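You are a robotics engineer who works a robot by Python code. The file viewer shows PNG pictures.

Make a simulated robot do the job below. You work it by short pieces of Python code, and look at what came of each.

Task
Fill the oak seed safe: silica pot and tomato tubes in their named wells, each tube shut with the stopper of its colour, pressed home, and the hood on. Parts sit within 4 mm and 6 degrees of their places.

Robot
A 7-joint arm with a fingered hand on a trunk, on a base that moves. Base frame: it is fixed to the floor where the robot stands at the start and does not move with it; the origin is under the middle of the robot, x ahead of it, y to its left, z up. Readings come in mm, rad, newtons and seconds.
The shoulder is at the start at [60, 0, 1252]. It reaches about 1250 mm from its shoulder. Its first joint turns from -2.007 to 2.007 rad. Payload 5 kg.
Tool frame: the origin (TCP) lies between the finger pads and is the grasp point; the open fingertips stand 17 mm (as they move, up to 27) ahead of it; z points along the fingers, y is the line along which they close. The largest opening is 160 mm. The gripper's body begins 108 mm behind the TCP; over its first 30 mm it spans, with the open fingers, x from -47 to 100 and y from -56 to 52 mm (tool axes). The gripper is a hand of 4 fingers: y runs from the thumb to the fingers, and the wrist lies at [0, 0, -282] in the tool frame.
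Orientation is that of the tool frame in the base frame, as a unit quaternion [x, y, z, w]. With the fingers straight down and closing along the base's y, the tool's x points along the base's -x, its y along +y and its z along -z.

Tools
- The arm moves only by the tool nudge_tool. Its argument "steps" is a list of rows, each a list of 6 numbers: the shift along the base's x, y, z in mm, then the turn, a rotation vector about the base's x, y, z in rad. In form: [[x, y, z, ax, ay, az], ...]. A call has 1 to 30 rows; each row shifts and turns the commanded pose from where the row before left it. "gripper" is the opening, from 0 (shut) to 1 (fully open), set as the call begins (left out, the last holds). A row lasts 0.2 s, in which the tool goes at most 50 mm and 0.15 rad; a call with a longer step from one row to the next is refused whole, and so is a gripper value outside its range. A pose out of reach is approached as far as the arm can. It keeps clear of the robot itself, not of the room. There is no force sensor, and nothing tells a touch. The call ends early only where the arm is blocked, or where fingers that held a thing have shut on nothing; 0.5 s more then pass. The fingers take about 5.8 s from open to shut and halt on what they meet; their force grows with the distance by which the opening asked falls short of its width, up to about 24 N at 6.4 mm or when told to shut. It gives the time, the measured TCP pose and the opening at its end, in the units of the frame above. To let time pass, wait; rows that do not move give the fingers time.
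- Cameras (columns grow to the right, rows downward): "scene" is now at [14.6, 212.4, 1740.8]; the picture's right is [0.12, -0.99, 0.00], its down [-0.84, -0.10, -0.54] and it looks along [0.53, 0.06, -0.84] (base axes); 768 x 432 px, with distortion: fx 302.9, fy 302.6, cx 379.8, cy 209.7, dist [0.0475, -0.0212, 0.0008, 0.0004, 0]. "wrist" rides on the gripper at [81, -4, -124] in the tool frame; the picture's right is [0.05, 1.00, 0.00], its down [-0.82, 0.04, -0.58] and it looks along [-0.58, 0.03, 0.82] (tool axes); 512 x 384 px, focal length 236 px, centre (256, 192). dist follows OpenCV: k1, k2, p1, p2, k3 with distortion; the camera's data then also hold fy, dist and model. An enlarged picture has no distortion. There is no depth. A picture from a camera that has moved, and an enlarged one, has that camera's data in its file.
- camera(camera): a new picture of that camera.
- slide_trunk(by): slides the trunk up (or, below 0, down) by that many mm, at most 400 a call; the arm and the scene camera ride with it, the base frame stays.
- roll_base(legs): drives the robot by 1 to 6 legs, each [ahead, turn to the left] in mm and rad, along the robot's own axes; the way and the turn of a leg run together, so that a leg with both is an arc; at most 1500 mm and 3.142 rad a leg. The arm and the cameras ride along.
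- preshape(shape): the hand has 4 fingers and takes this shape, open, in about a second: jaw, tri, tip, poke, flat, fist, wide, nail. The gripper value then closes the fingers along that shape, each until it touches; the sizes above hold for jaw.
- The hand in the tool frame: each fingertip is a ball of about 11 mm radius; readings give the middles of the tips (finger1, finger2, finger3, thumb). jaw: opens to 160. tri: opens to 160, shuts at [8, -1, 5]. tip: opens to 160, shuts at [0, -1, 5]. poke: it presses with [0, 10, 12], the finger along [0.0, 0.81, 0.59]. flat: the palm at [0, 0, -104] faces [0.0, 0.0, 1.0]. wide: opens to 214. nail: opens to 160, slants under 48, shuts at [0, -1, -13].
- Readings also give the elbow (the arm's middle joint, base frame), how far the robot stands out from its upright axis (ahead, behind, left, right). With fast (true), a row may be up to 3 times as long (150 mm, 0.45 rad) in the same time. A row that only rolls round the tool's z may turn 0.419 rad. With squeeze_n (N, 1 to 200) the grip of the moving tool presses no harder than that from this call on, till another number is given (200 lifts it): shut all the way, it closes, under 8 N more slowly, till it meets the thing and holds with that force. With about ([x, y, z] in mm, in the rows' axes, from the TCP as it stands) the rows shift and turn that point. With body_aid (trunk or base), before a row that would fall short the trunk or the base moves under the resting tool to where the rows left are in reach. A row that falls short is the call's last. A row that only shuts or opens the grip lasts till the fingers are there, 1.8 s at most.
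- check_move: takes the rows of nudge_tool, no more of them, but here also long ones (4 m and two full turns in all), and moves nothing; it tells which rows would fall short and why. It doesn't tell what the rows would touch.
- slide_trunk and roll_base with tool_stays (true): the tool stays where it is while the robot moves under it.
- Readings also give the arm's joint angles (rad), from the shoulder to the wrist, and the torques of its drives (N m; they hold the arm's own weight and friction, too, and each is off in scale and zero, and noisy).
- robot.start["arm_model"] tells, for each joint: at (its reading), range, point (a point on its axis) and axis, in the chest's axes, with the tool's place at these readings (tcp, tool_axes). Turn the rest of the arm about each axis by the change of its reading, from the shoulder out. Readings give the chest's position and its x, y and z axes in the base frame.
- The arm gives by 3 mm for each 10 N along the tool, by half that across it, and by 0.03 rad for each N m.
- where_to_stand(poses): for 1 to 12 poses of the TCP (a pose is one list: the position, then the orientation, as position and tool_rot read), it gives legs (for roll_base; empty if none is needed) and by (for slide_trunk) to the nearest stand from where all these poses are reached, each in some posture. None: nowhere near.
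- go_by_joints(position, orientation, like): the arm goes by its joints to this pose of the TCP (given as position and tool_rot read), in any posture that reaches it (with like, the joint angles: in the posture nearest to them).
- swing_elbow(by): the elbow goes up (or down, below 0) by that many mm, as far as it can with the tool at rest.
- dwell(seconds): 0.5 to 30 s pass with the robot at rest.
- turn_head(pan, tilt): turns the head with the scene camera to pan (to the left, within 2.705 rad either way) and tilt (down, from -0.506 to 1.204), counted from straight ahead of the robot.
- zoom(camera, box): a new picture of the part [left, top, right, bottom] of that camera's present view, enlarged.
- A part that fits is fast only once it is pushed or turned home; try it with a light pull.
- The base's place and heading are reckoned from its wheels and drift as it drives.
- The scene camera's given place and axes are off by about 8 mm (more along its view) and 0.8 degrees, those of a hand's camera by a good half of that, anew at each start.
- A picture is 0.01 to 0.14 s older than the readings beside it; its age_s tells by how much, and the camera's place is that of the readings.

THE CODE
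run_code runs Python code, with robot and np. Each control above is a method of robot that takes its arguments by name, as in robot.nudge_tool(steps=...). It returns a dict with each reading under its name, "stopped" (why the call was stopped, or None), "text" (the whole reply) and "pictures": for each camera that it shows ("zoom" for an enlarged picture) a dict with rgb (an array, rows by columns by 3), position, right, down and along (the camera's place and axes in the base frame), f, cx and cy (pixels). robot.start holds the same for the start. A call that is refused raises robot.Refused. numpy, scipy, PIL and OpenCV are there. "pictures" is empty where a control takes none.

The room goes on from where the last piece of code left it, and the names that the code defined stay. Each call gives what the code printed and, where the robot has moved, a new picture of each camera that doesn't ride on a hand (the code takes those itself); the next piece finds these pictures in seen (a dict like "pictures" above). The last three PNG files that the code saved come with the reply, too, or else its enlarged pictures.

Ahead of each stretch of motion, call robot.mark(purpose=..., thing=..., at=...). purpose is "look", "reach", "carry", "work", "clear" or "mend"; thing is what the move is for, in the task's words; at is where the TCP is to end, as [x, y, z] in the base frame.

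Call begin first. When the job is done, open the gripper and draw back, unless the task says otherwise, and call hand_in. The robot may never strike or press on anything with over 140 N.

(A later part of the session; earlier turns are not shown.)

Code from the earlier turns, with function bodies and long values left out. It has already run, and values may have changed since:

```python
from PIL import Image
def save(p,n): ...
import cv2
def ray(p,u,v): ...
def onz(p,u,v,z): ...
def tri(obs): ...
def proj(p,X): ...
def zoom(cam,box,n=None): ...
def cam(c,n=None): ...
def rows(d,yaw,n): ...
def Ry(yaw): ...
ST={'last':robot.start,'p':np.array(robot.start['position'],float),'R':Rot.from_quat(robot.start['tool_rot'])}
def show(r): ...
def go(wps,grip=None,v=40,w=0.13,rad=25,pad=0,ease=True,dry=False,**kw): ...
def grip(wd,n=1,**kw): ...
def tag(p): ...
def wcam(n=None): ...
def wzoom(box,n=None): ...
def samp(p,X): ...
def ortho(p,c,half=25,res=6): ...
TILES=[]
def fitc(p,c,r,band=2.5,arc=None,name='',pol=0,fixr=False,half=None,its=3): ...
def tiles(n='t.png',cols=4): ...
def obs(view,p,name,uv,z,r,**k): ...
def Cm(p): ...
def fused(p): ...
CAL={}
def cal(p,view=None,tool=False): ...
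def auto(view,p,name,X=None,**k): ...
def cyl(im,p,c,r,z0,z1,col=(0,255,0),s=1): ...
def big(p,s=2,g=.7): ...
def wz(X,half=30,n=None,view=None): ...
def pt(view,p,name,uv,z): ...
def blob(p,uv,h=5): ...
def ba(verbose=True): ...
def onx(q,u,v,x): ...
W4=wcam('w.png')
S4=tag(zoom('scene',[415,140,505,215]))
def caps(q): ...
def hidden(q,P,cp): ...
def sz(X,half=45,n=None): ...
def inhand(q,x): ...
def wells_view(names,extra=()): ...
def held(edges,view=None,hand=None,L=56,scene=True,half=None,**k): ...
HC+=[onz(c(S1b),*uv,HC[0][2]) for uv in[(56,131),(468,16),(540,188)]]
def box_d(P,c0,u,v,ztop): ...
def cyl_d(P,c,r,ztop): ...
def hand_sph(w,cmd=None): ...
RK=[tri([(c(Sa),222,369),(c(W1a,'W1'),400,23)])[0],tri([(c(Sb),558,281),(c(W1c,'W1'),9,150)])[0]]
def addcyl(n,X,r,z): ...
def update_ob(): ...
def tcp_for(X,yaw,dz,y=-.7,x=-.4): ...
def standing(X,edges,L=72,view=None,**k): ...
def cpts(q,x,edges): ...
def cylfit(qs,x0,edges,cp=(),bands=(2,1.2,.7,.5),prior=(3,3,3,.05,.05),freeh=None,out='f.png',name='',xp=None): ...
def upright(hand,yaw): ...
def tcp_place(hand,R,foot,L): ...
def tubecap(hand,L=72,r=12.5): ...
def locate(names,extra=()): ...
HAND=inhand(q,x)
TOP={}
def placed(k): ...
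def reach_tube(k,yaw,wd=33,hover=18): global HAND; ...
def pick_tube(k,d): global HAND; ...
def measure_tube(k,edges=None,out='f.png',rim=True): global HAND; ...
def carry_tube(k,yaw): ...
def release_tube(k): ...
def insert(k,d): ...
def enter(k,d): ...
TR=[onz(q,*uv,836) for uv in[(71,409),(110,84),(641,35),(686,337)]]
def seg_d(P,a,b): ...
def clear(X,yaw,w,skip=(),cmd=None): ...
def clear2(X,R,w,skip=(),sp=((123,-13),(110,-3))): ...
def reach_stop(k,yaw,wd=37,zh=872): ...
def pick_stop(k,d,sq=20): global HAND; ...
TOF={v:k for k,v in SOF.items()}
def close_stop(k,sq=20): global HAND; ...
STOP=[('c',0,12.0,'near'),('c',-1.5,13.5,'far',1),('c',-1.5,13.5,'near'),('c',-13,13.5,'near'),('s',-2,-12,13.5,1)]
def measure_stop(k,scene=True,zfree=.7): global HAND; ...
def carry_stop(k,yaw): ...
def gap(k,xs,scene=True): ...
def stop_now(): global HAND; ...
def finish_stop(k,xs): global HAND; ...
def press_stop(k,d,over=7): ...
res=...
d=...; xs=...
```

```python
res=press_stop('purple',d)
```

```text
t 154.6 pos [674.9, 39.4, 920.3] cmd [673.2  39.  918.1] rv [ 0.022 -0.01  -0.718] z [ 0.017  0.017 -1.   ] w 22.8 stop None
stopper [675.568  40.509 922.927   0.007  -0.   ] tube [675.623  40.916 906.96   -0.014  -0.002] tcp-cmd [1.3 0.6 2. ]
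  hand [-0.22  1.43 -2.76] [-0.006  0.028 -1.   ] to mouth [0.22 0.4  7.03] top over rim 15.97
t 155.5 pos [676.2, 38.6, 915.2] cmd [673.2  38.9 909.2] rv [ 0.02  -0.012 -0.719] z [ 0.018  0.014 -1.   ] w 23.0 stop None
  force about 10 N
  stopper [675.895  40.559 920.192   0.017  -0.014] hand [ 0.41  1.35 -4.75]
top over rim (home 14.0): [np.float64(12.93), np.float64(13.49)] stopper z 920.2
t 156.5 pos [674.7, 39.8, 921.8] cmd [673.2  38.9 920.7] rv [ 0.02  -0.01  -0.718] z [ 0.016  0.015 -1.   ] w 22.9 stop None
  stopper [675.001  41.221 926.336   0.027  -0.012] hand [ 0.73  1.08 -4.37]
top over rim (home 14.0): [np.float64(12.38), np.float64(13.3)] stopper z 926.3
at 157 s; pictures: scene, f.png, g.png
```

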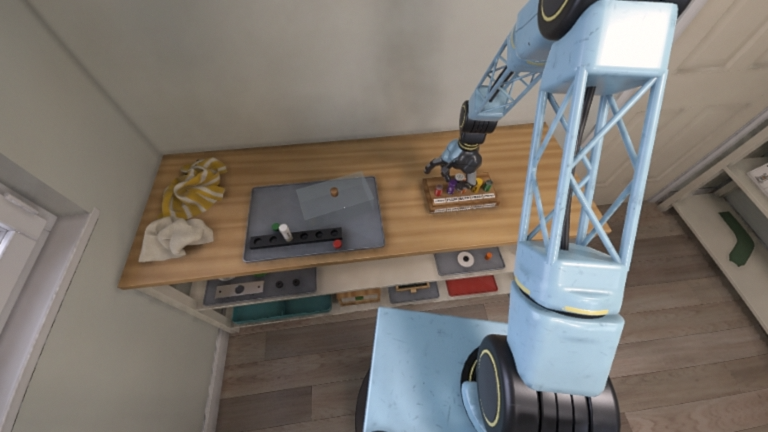

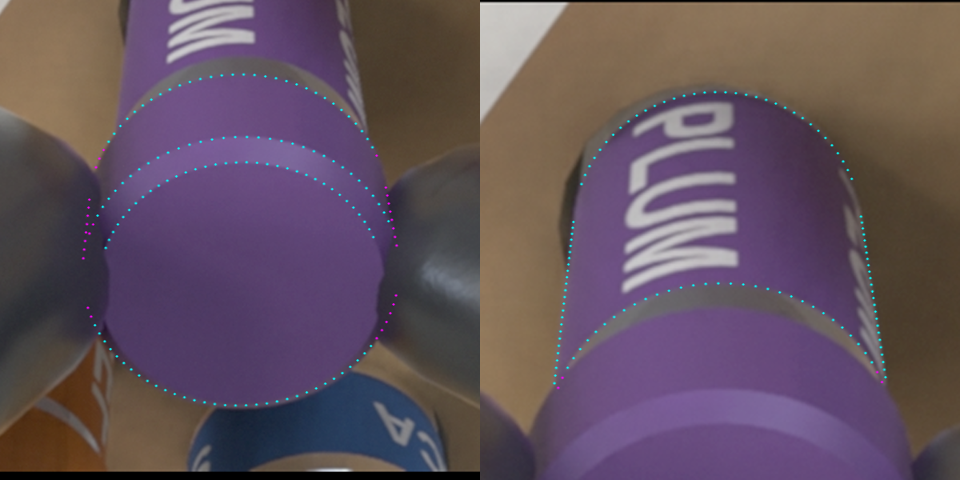

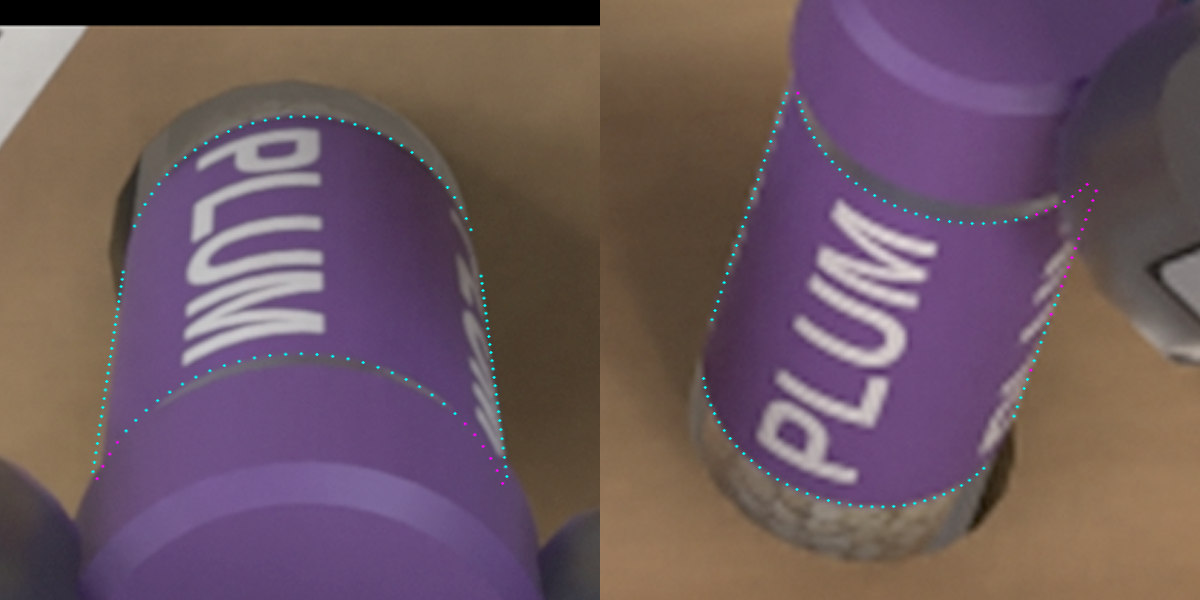

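```python
x,g=finish_stop('purple',res[0])
d=reach_stop('green',0.25,wd=36)
if np.linalg.norm(d[:2])<4.5 and pick_stop('green',d+[0,0,.2]):
    d,xs,xt=carry_stop('green',-0.72)
```

```text
t 157.2 pos [675.4, 37.9, 917.7] cmd [673.4  38.4 915.1] rv [ 0.02  -0.01  -0.718] z [ 0.016  0.015 -1.   ] w 22.9 stop None
t 158.7 pos [675.2, 38.0, 917.6] cmd [673.4  38.4 915.1] rv [ 0.02  -0.01  -0.718] z [ 0.016  0.015 -1.   ] w 37.2 stop None
[[29.5, 122.3, -13.8], [-0.2, 28.3, 6.1], [-29.9, 122.6, -14.1], [-0.1, -31.3, 3.7]]
 top [676.29  39.79 921.37] tilt [ 0.006 -0.004] dh [] [(161, 0.04)]
in hand [-0.013  2.128 -3.641] [-0.008  0.024 -1.   ] tcp [674.938  38.255 917.684] foot [676.147  39.882 898.374]
top over rim (home 14.0): [np.float64(13.72), np.float64(13.8)] stopper z 921.4
t 163.8 pos [474.5, 621.3, 874.0] cmd [473.2 620.7 872. ] rv [0.002 0.002 0.253] z [-0.002  0.002 -1.   ] w 37.2 stop None
 top [473.83 621.38 850.83] tilt [-0. -0.] dh [] [(162, 0.03)]
in hand [ 0.393  0.037 23.534] [ 0.003  0.002 -1.   ] tcp [474.286 621.409 874.362] foot [473.837 621.38  827.829]
[ -0.405  -1.052 -26.533]
t 164.8 pos [474.0, 618.7, 847.3] cmd [472.8 619.7 846. ] rv [0.002 0.002 0.253] z [-0.002  0.002 -1.   ] w 37.2 stop None
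 top [474.09 620.97 850.8 ] tilt [-0.  0.] dh [] [(162, 0.03)]
in hand [-0.914  1.934 -3.128] [ 0.003  0.002 -1.   ] tcp [473.677 618.871 847.665] foot [474.095 620.966 827.795]
t 168.1 pos [474.9, 620.4, 894.1] cmd [472.8 619.7 891. ] rv [0.002 0.002 0.253] z [-0.002  0.002 -1.   ] w 22.7 stop None
[[30.4, 102.2, 1.4], [0.1, 21.2, 6.6], [-30.0, 95.8, 3.6], [-0.2, -22.6, 3.7]]
 top [475.41 621.85 897.81] tilt [-0.002  0.017] dh [] [(137, 0.02)]
in hand [-0.954  1.052 -3.368] [ 0.    0.02 -1.  ] tcp [474.738 620.598 894.438] foot [475.461 621.454 874.811]
[706.03  -87.818 930.016] [(11.6, 'pot'), (11.9, 'p_pear')]
t 173.0 pos [706.0, -87.1, 931.8] cmd [704.7 -88.5 929.5] rv [ 0.018 -0.004 -0.718] z [ 0.01   0.015 -1.   ] w 22.6 stop None
stopper [706.636 -86.532 935.246   0.013  -0.   ] tube [707.494 -87.314 905.461  -0.002   0.006] tcp-cmd [0.4 1.7 2.5]
  hand [-0.94  1.21 -3.26] [-0.006  0.026 -1.   ] to mouth [ 1.15 -0.78 -6.79] top over rim 29.79
  scene: to mouth [ 1.04 -0.81 -6.78] tube [707.511 -87.552 905.461   0.001   0.003]
at 173 s; pictures: scene, g.png, z1.png, f.png
```

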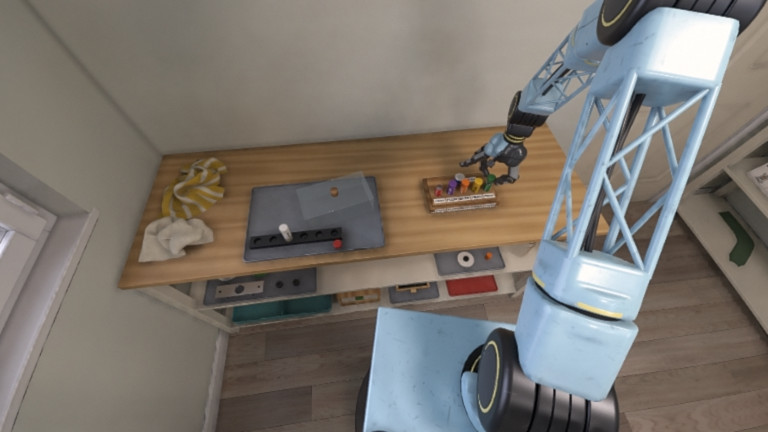

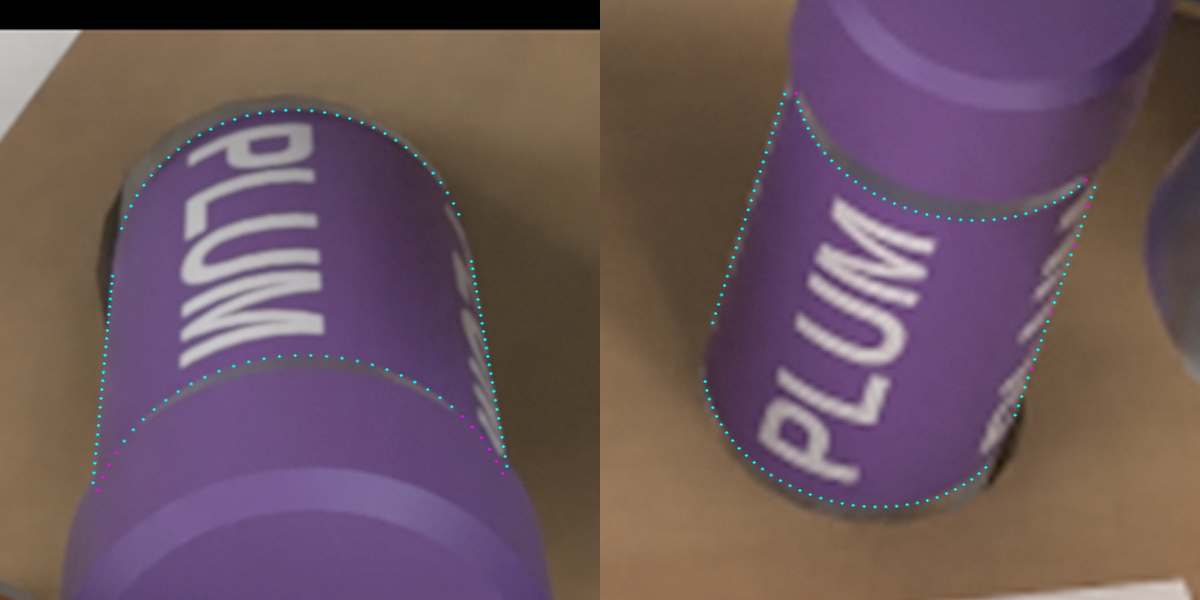

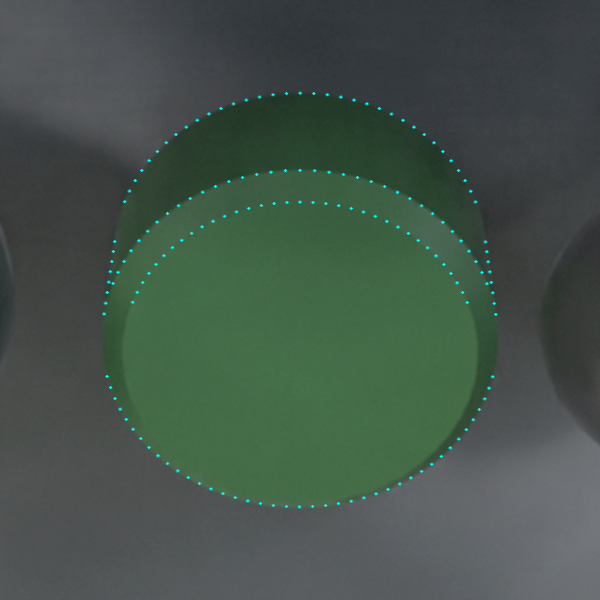

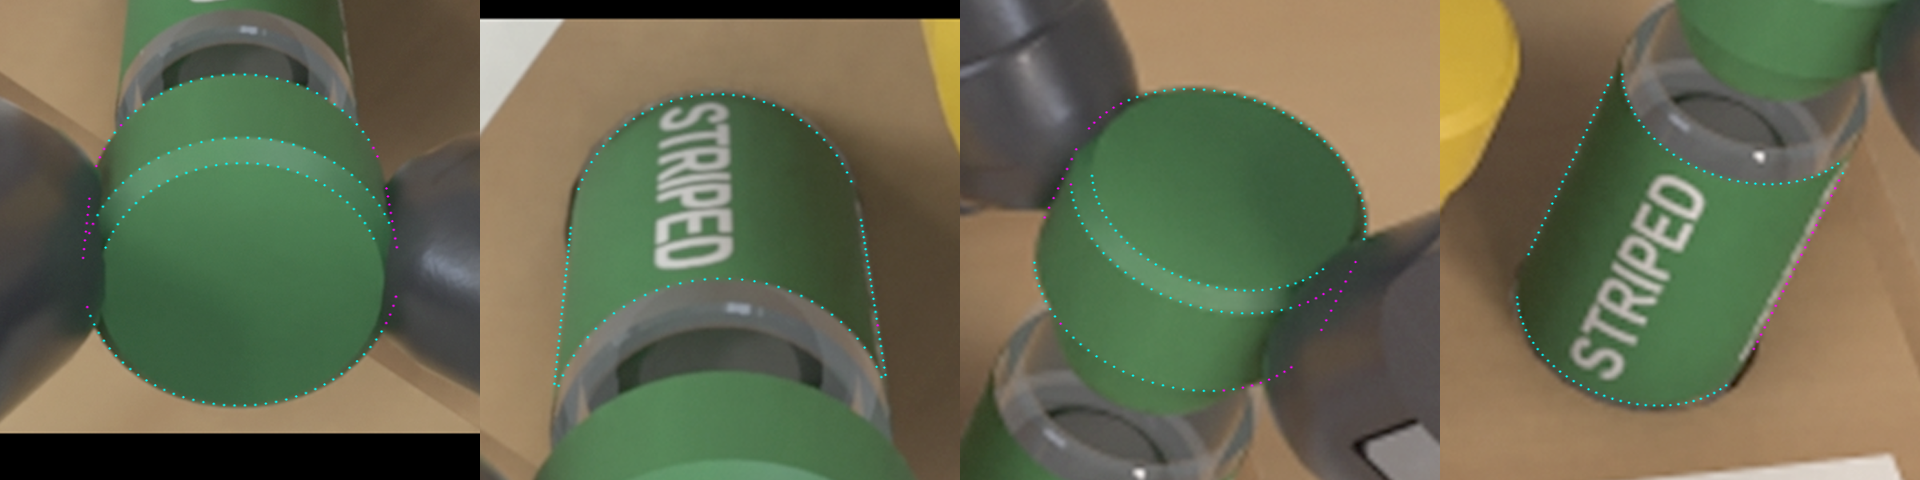

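```python
res=press_stop('green',d*[1.2,1.2,1],over=8)
St2=zoom('scene',[230,168,400,268]);q=cal(St2);im=big(St2,2)
for P in(HC,TR,[RK[2],RK[0],RK[1]]):cv2.polylines(im,[(proj(q,P)*2).astype(np.int32)],len(P)==4,(0,255,0),1)
Image.fromarray(im).save('z1.png')
for k in['red','pepper']:
    X=CAL['X'][k];cc,_=fitc(cal(sz(X,30)),X[:3],X[3],name=k,band=4);print('   moved',(cc-X[:3]).round(1))
TILES.clear()
```

```text
t 174.1 pos [706.2, -90.4, 918.7] cmd [705.7 -89.2 916.7] rv [ 0.018 -0.004 -0.718] z [ 0.01   0.015 -1.   ] w 22.8 stop None
stopper [707.356 -89.745 922.364   0.006  -0.002] tube [707.154 -89.301 905.658  -0.002  -0.012] tcp-cmd [ 0.2 -0.7  2.4]
  hand [-1.06  1.11 -3.18] [-0.003  0.022 -1.   ] to mouth [-0.06  0.41  6.29] top over rim 16.71
t 175.2 pos [707.8, -89.1, 914.9] cmd [705.7 -87.9 906. ] rv [ 0.02  -0.008 -0.718] z [ 0.015  0.016 -1.   ] w 24.8 stop None
  force about 13 N
  stopper [709.003 -88.52  919.868   0.019  -0.01 ] hand [-0.97  1.25 -4.97]
top over rim (home 14.0): [np.float64(13.97), np.float64(13.82)] stopper z 919.9
t 176.3 pos [707.4, -88.8, 919.8] cmd [705.7 -87.9 918.5] rv [ 0.018 -0.004 -0.718] z [ 0.01   0.015 -1.   ] w 24.3 stop None
  stopper [708.128 -88.133 925.431   0.02   -0.016] hand [-0.24  0.95 -5.09]
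top over rim (home 14.0): [np.float64(12.98), np.float64(13.62)] stopper z 925.4
red [435.7  402.86 849.35] r 13.53 inl 0.99
   moved [0.1 0.  0. ]
pepper [438.19 566.99 914.8 ] r 13.51 inl 0.93
   moved [-0.1 -0.   0. ]
at 176 s; pictures: scene, f.png, g.png, z1.png
```

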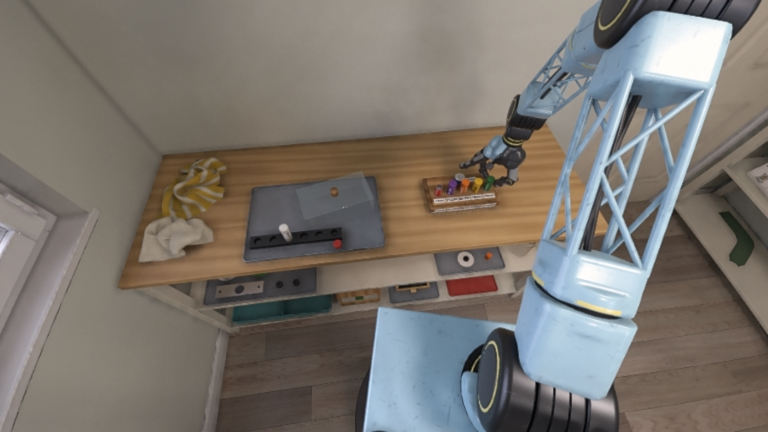

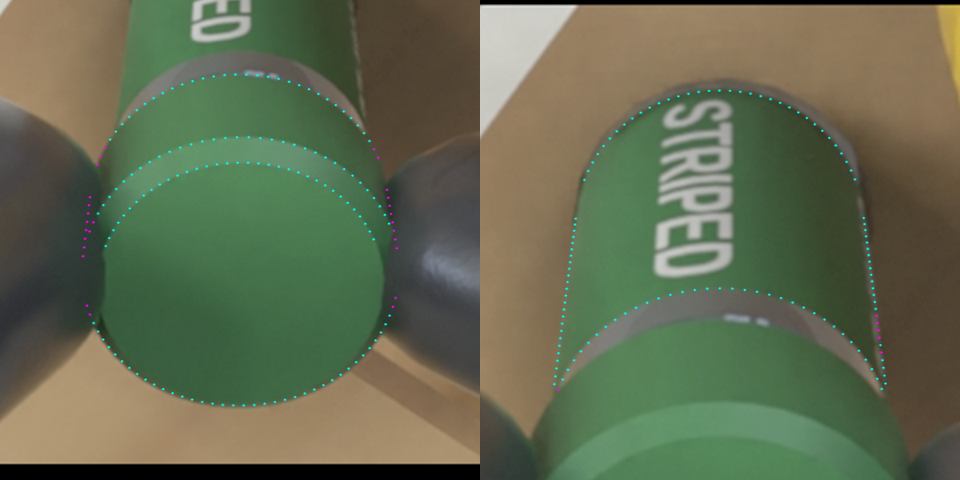

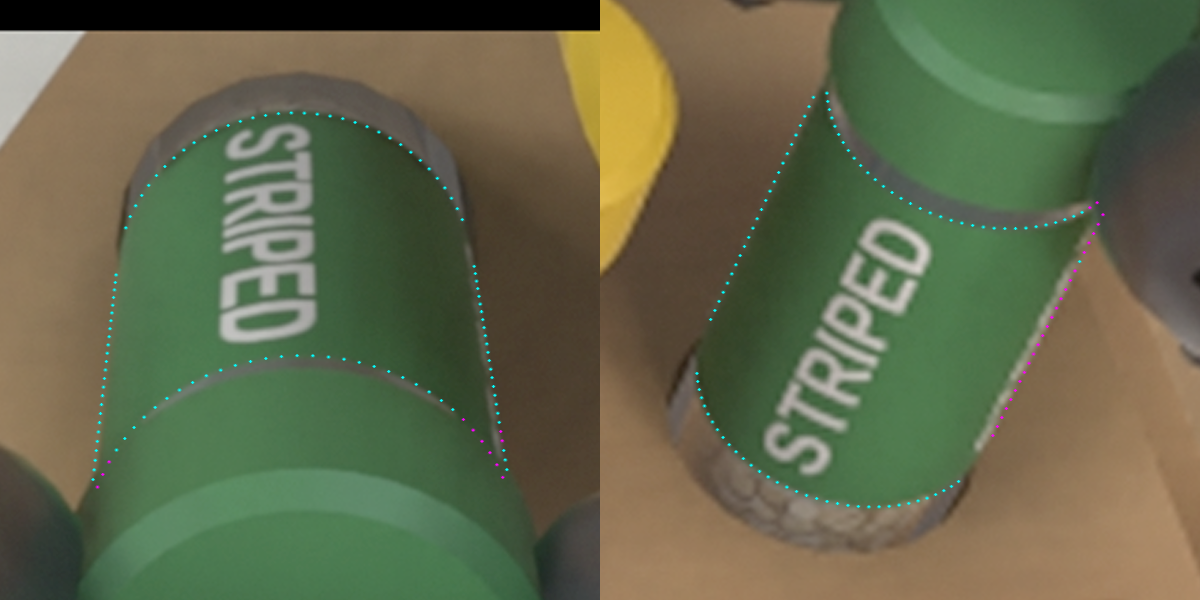

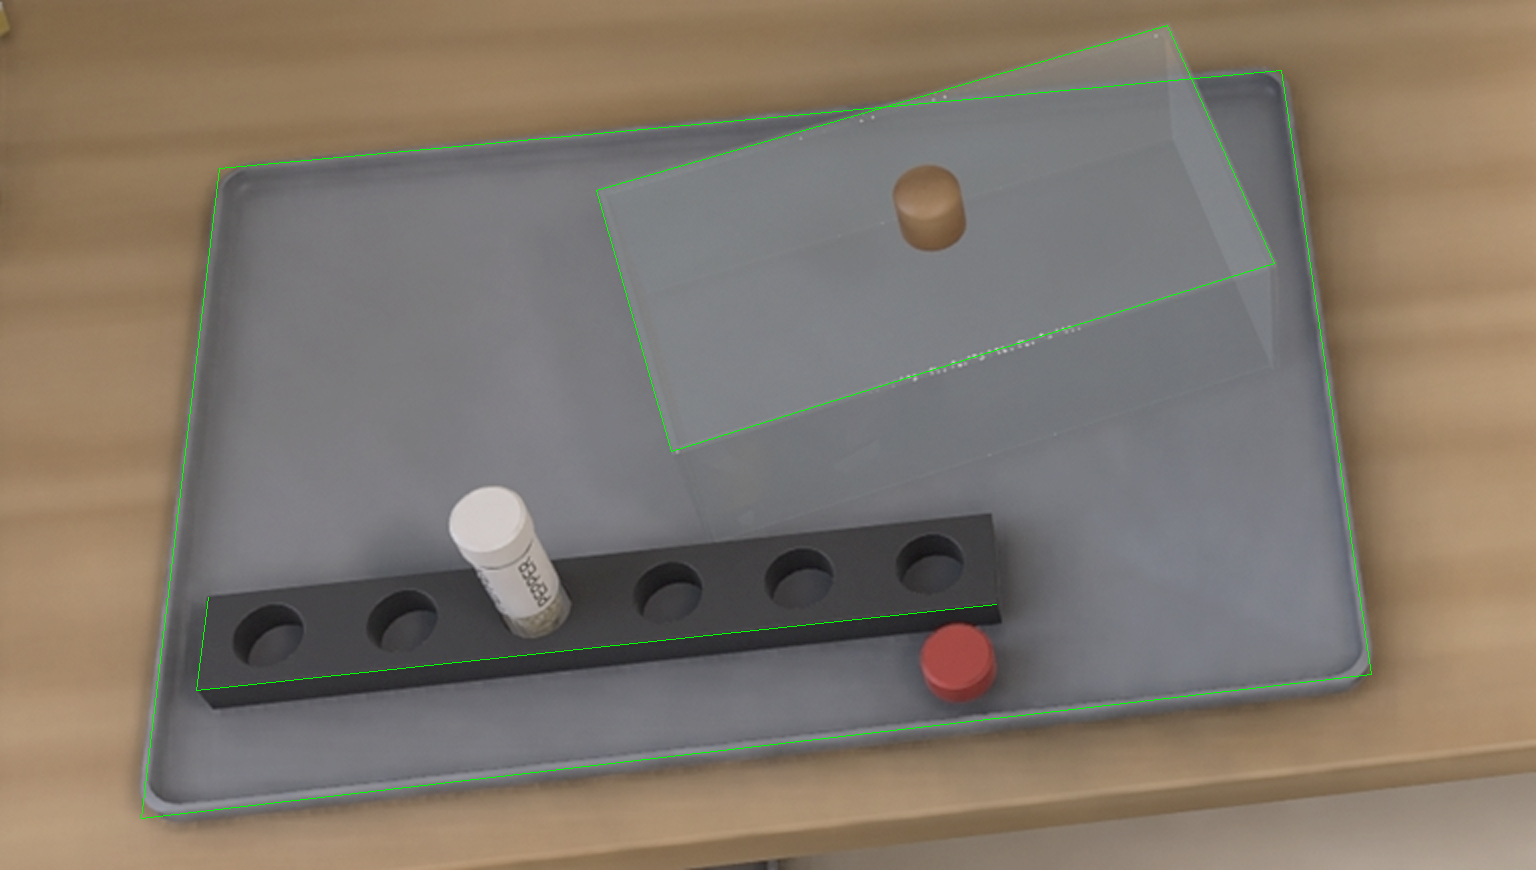

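```python
x,g=finish_stop('green',res[0])
print(clear2([*CAL['X']['red'][:2],843],Ry(.46),36,['red'],((123,-13),(110,-3),(102,1))))
d=reach_stop('red',0.46,wd=36)
w=wcam();q=cal(w);im=big(w,2)
for P in(TR,[RK[2],RK[0],RK[1]]):
    for a,b in zip(P,list(P[1:])+[P[0]]):
        for u in proj(q,[a+(b-a)*t for t in np.linspace(0,1,100)]):
            if abs(u).max()<1000:cv2.circle(im,(int(u[0]*2),int(u[1]*2)),1,(0,255,0),-1)
Image.fromarray(im).save('z1.png');print(ST['last']['fingertips'])
```

```text
t 177.1 pos [706.1, -89.3, 916.2] cmd [705.4 -87.7 913.9] rv [ 0.018 -0.004 -0.718] z [ 0.01   0.015 -1.   ] w 24.3 stop None
t 178.6 pos [706.2, -89.4, 916.5] cmd [705.4 -87.7 913.9] rv [ 0.018 -0.004 -0.718] z [ 0.01   0.015 -1.   ] w 36.1 stop None
[[29.9, 116.9, -8.8], [-0.4, 27.5, 5.7], [-30.4, 120.2, -12.0], [-0.1, -30.2, 4.2]]
 top [707.75 -88.45 919.12] tilt [ 0.003 -0.004] dh [] [(162, 0.04)]
in hand [-1.208  1.147 -2.57 ] [-0.002  0.018 -1.   ] tcp [706.113 -88.482 916.531] foot [707.674 -88.358 896.119]
top over rim (home 14.0): [np.float64(14.0), np.float64(13.9)] stopper z 919.1
[(2.9, 'rim', 0), (3.4, 'rack', 82), (25.8, 'pepper', 80)]
t 183.0 pos [436.4, 401.8, 874.1] cmd [434.9 401.8 872. ] rv [ 0.    -0.004  0.462] z [ 0.004  0.001 -1.   ] w 35.6 stop None
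 top [435.47 403.04 851.1 ] tilt [-0.001 -0.   ] dh [] [(162, 0.03)]
in hand [ 0.13   0.919 23.66 ] [-0.001 -0.001 -1.   ] tcp [435.94  402.271 874.761] foot [435.48  403.047 828.099]
[ -0.209  -0.219 -26.661]
[[30.3, 125.4, -15.2], [-0.6, 28.6, 7.1], [-29.9, 123.5, -14.5], [-0.1, -30.2, 4.2]]
at 183 s; pictures: scene, g.png, f.png, z1.png
```

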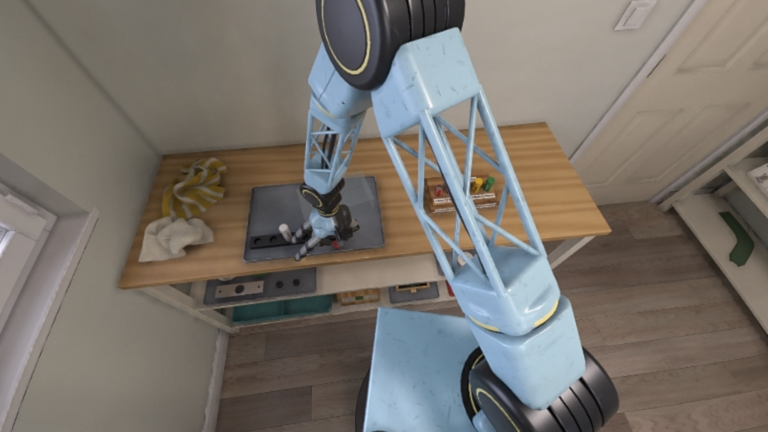

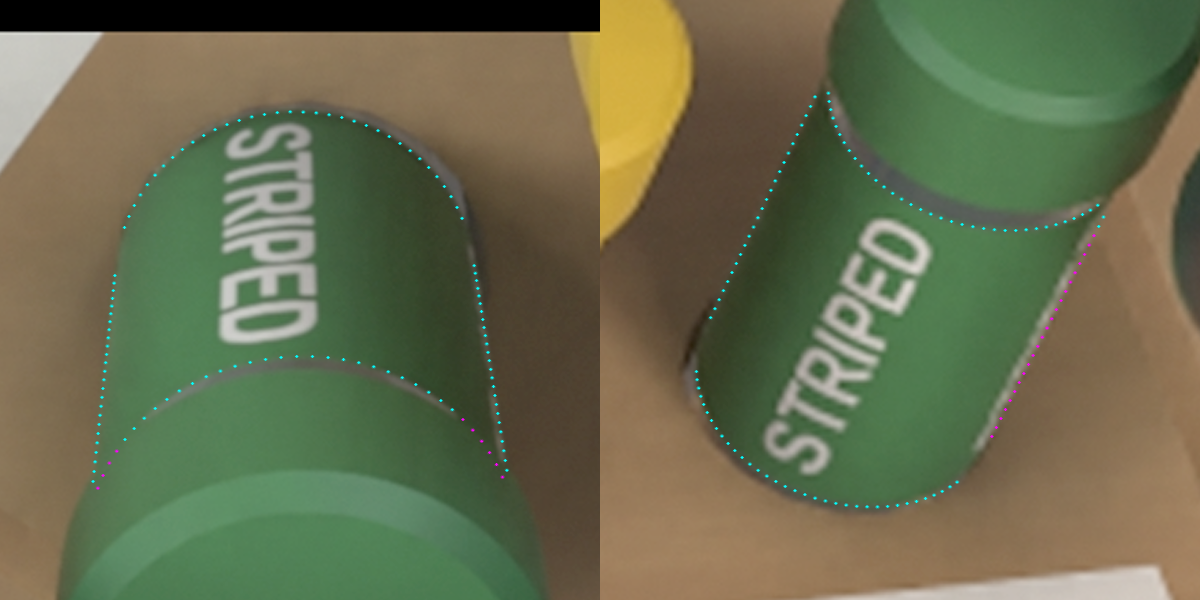

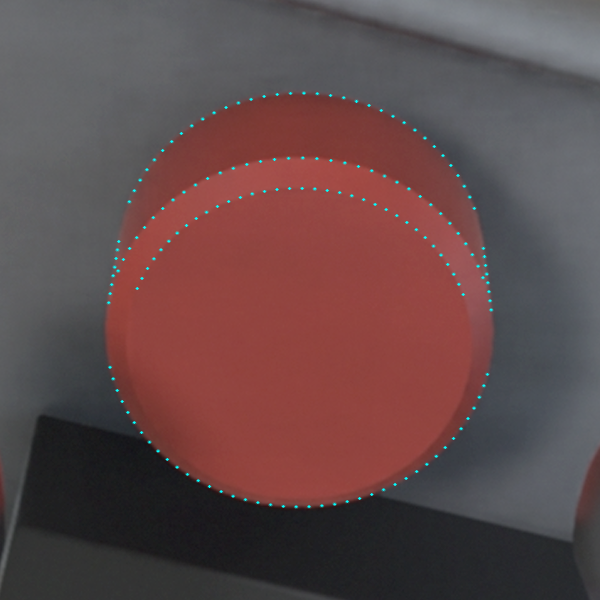

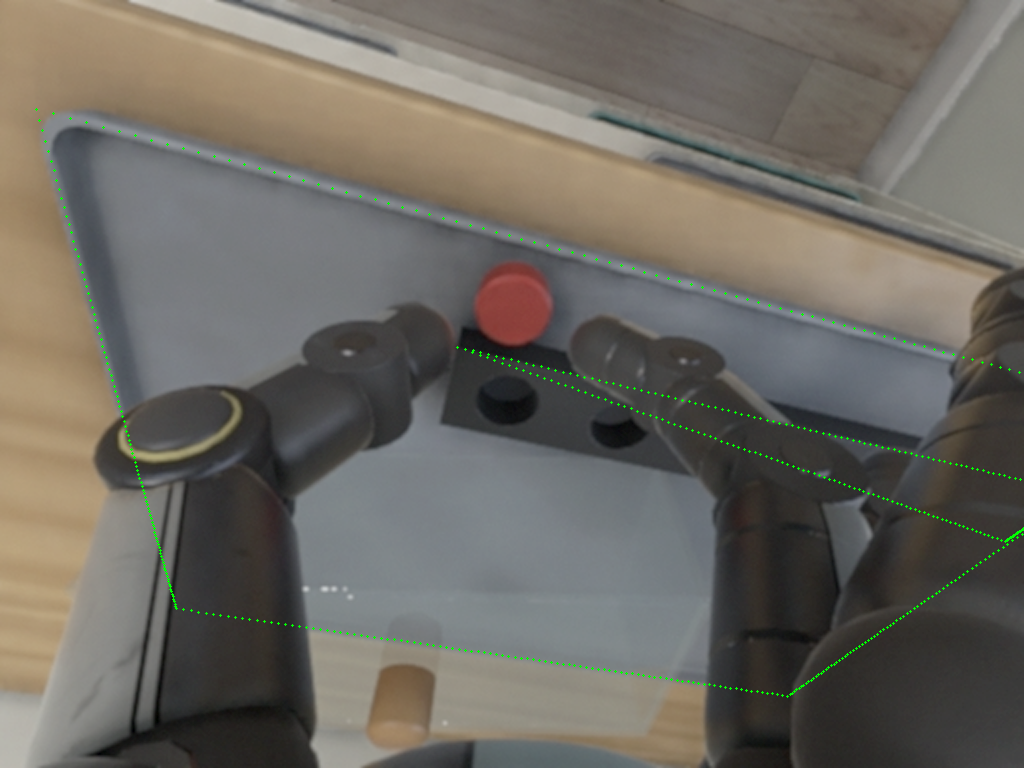

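```python
Wk=wzoom([130,280,370,383])
if pick_stop('red',d+[.3,0,.4]):
    d,xs,xt=carry_stop('red',-0.72)
```

```text
t 184.0 pos [436.7, 402.2, 847.4] cmd [435.  401.6 846. ] rv [ 0.    -0.004  0.462] z [ 0.004  0.001 -1.   ] w 35.6 stop None
 top [435.16 403.04 851.39] tilt [-0.001 -0.   ] dh [] [(162, 0.05)]
in hand [ 0.525  1.417 -3.515] [-0.002 -0.001 -1.   ] tcp [436.266 402.008 847.881] foot [435.173 403.051 828.394]
t 186.7 pos [435.8, 400.8, 892.2] cmd [435.  401.6 891. ] rv [ 0.002 -0.004  0.462] z [ 0.003  0.003 -1.   ] w 22.3 stop None
[[30.4, 94.5, 4.4], [-0.1, 20.7, 5.7], [-30.0, 94.8, 4.3], [0.3, -23.4, 4.2]]
 top [434.93 402.01 897.34] tilt [-0.021  0.025] dh [] [(140, 0.03)]
in hand [ 0.477  0.738 -4.511] [ 0.005  0.032 -0.999] tcp [435.694 401.568 892.831] foot [435.415 401.443 874.353]
[664.832  82.141 928.87 ] [(10.9, 'p_plum'), (47.0, 'p_beef')]
t 190.4 pos [662.6, 80.9, 929.7] cmd [663.5  81.4 928.4] rv [ 0.022 -0.006 -0.715] z [ 0.013  0.019 -1.   ] w 22.3 stop None
stopper [662.853  82.132 933.802   0.015  -0.007] tube [664.782  83.505 905.316  -0.004   0.002] tcp-cmd [-1.2  0.2  2.2]
  hand [-0.08  0.77 -3.26] [-0.012  0.028 -1.   ] to mouth [ 2.27  1.22 -5.49] top over rim 28.49
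  scene: to mouth [ 2.08  1.18 -5.48] tube [665.5    83.556 905.317  -0.      0.001]
at 190 s; pictures: scene, z1.png, f.png
```

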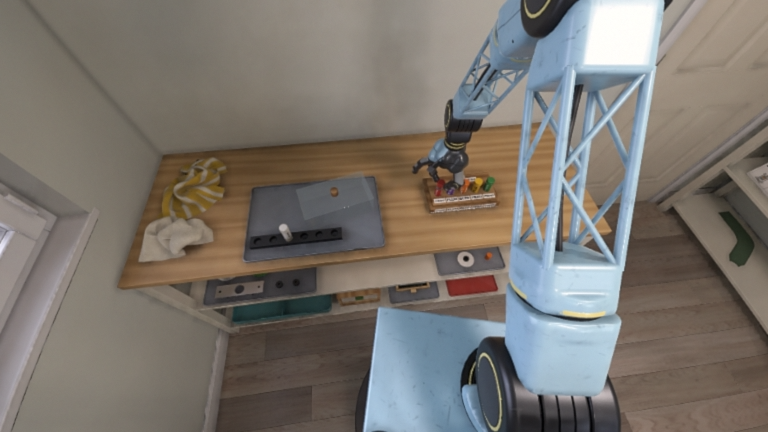

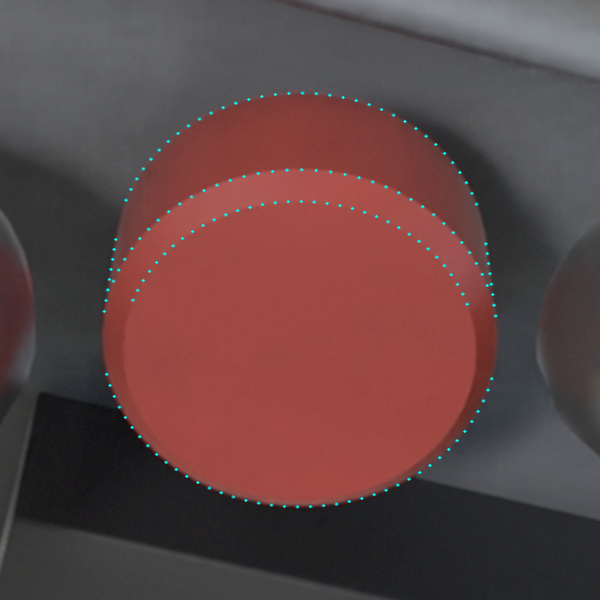

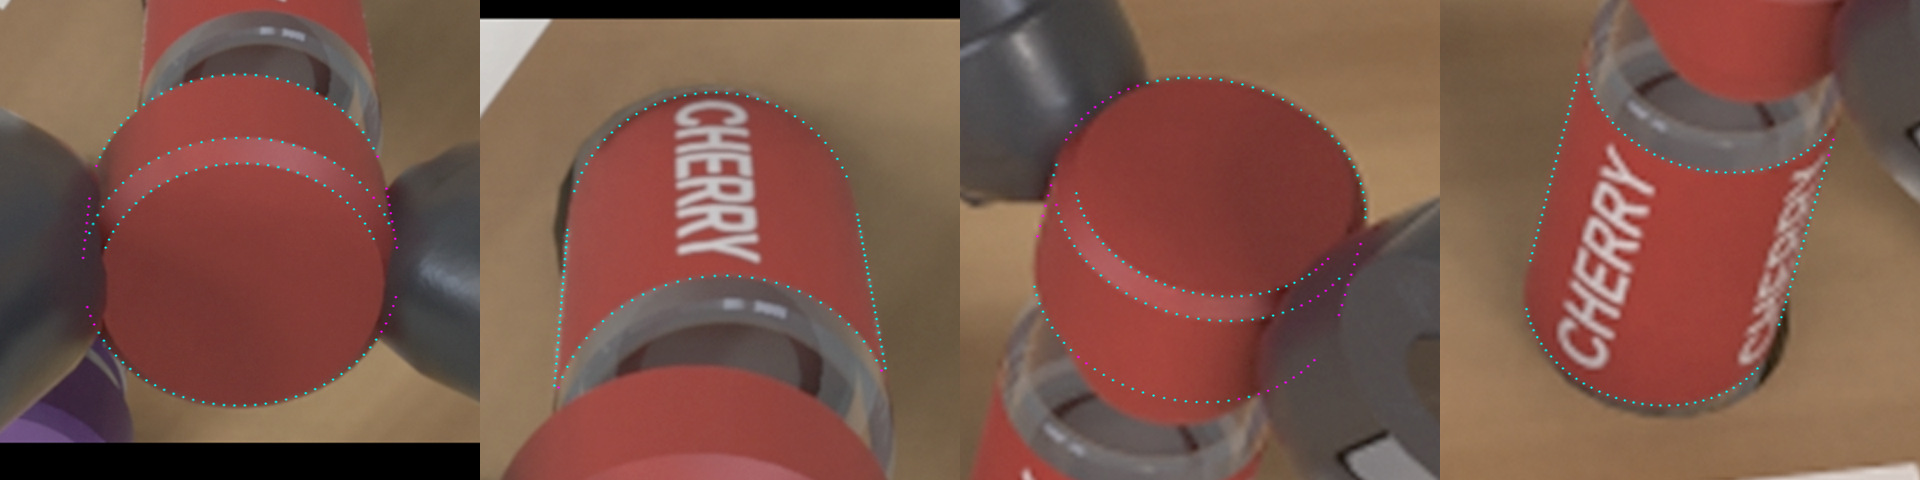

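```python
go([(ST['p']+[1.3,.8,-3],None,4)]);d,xs,xt=measure_stop('red')
if np.linalg.norm(d[:2])<1.8: res=press_stop('red',d,over=8)
```

```text
t 191.3 pos [664.4, 81.3, 927.7] cmd [664.8  82.2 925.4] rv [ 0.022 -0.006 -0.719] z [ 0.013  0.018 -1.   ] w 22.3 stop None
stopper [664.769  82.426 931.212   0.015  -0.005] tube [664.96   83.229 905.425  -0.004   0.003] tcp-cmd [-0.6 -0.2  2.7]
  hand [-0.14  0.77 -3.14] [-0.012  0.029 -1.   ] to mouth [ 0.54  0.69 -2.79] top over rim 25.79
  scene: to mouth [ 0.34  0.68 -2.79] tube [665.425  83.62  905.425  -0.001   0.001]
t 192.1 pos [667.1, 82.0, 918.7] cmd [665.2  82.7 916.6] rv [ 0.022 -0.006 -0.719] z [ 0.013  0.018 -1.   ] w 22.3 stop None
stopper [667.648  82.925 921.538   0.012  -0.004] tube [666.82   83.251 905.254   0.009   0.002] tcp-cmd [ 1.8 -0.1  2. ]
  hand [-0.27  0.77 -2.95] [-0.009  0.028 -1.   ] to mouth [-0.54  0.24  6.72] top over rim 16.28
t 193.2 pos [665.2, 82.7, 914.8] cmd [663.7  82.7 906.3] rv [ 0.022 -0.008 -0.719] z [ 0.015  0.018 -1.   ] w 22.6 stop None
  force about 12 N
  stopper [665.436  83.96  919.548   0.042  -0.007] hand [ 0.29  0.96 -4.99]
top over rim (home 14.0): [np.float64(12.74), np.float64(13.48)] stopper z 919.5
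t 194.3 pos [664.3, 82.8, 921.0] cmd [663.7  82.7 918.8] rv [ 0.022 -0.004 -0.719] z [ 0.011  0.019 -1.   ] w 22.5 stop None
  stopper [664.398  83.869 925.781   0.032  -0.003] hand [ 0.61  0.74 -4.49]
top over rim (home 14.0): [np.float64(12.76), np.float64(13.41)] stopper z 925.8
at 194 s; pictures: scene, f.png, g.png
```

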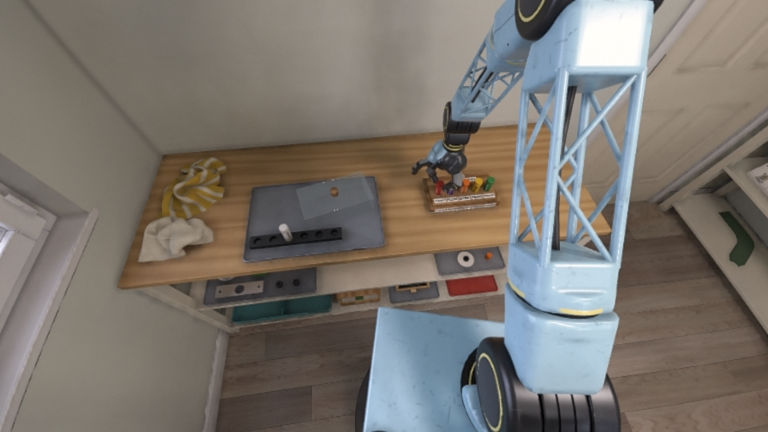

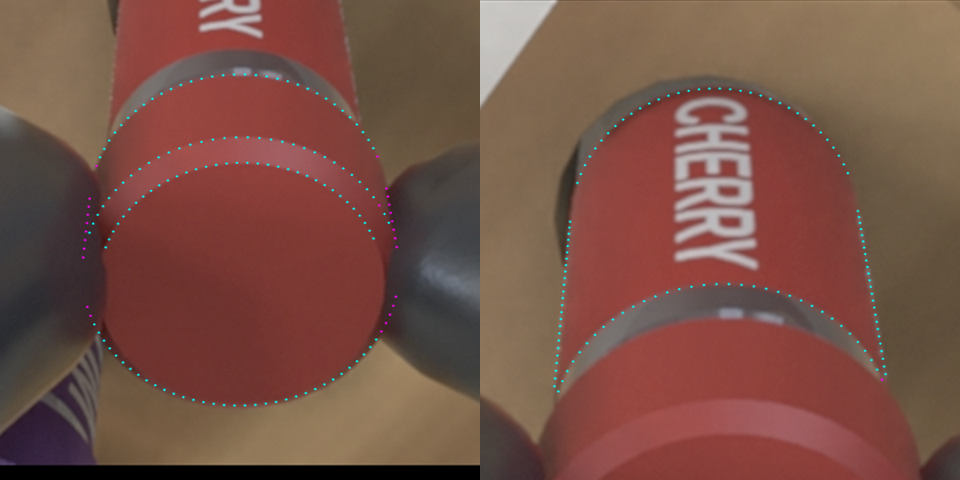

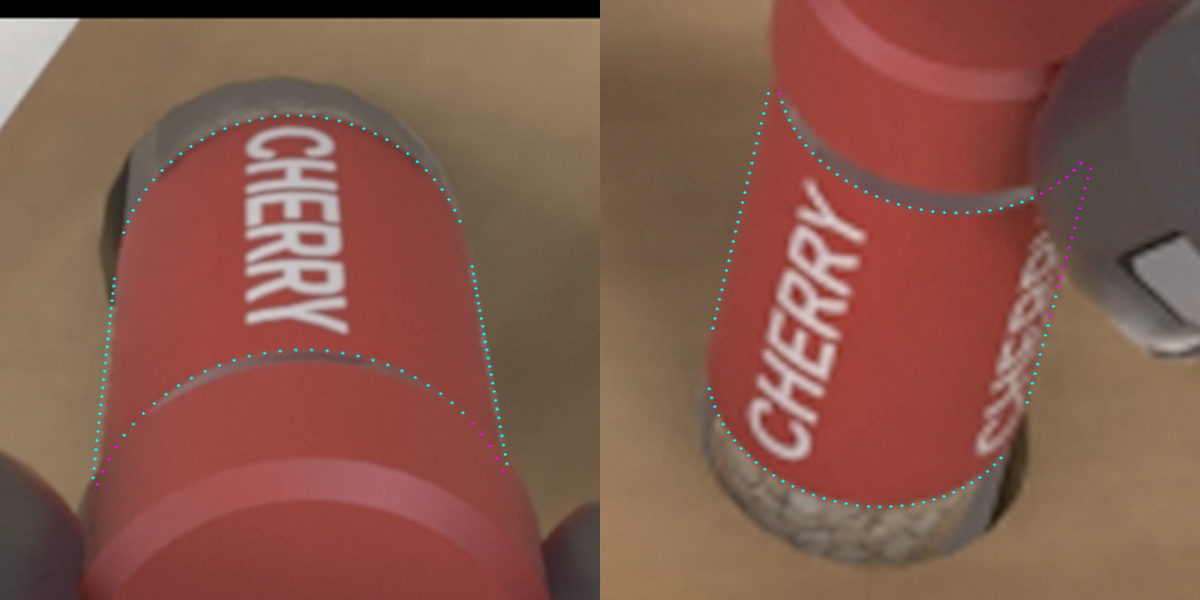

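```python
x,g=finish_stop('red',res[0])
WC=CAL['X']['w_cherry'][:3];WS=CAL['X']['w_striped'][:3];tt=(WC-WS)*[1,1,0];tt/=np.linalg.norm(tt);nn=np.array([tt[1],-tt[0],0]);O=(WC+WS)/2;SY=np.arctan2(nn[1],nn[0]);print('safe yaw',SY,O)
def loc(X): return np.array([(X-O)@nn,(X-O)@tt,X[2]]).round(1)
def rect(p,O,nn,z,a0,a1,b0,b1,res=4,g=.7):
    tt=np.array([-nn[1],nn[0],0]);a=a1-(np.arange(int((a1-a0)*res))+.5)/res;b=b1-(np.arange(int((b1-b0)*res))+.5)/res
    X=O*[1,1,0]+[0,0,z]+a[:,None,None]*nn+b[None,:,None]*tt
    im=np.ascontiguousarray((255*(samp(p,X).clip(0,255)/255)**g).astype(np.uint8))
    for t in range(int(np.ceil(a0/10))*10,int(a1),10):cv2.line(im,(0,int((a1-t)*res)),(8,int((a1-t)*res)),(0,255,255));cv2.putText(im,str(t),(10,int((a1-t)*res)+4),0,.35,(0,255,255))
    for t in range(int(np.ceil(b0/10))*10,int(b1),10):cv2.line(im,(int((b1-t)*res),0),(int((b1-t)*res),8),(0,255,255));cv2.putText(im,str(t),(int((b1-t)*res)-10,20),0,.35,(0,255,255))
    return im
Image.fromarray(rect(cal(W4,'W4'),O,nn,O[2],-60,100,-140,140,5)).save('z1.png')
Image.fromarray(rect(cal(S4),O,nn,O[2],-90,100,-140,140,5)).save('z2.png')
Sr=sz(O-nn*40-tt*112-[0,0,10],32);Image.fromarray(big(Sr,2)).save('z3.png')
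```

```text
t 195.1 pos [665.8, 82.9, 916.6] cmd [664.   82.2 913.8] rv [ 0.022 -0.004 -0.719] z [ 0.011  0.019 -1.   ] w 22.5 stop None
t 196.6 pos [665.7, 83.0, 916.5] cmd [664.   82.2 913.8] rv [ 0.022 -0.004 -0.719] z [ 0.011  0.019 -1.   ] w 37.7 stop None
[[29.8, 122.9, -13.0], [-0.7, 28.5, 5.6], [-29.6, 121.1, -10.1], [-0.6, -31.3, 4.0]]
 top [666.02  83.31 919.47] tilt [ 0.006 -0.004] dh [] [(161, 0.04)]
in hand [ 0.082  0.656 -2.888] [-0.003  0.023 -1.   ] tcp [665.68   82.819 916.565] foot [665.884  83.4   896.467]
top over rim (home 14.0): [np.float64(13.93), np.float64(13.8)] stopper z 919.5
safe yaw 0.2441894819996321 [686.151  -2.393 864.256]
at 197 s; pictures: scene, z1.png, z2.png, z3.png
```

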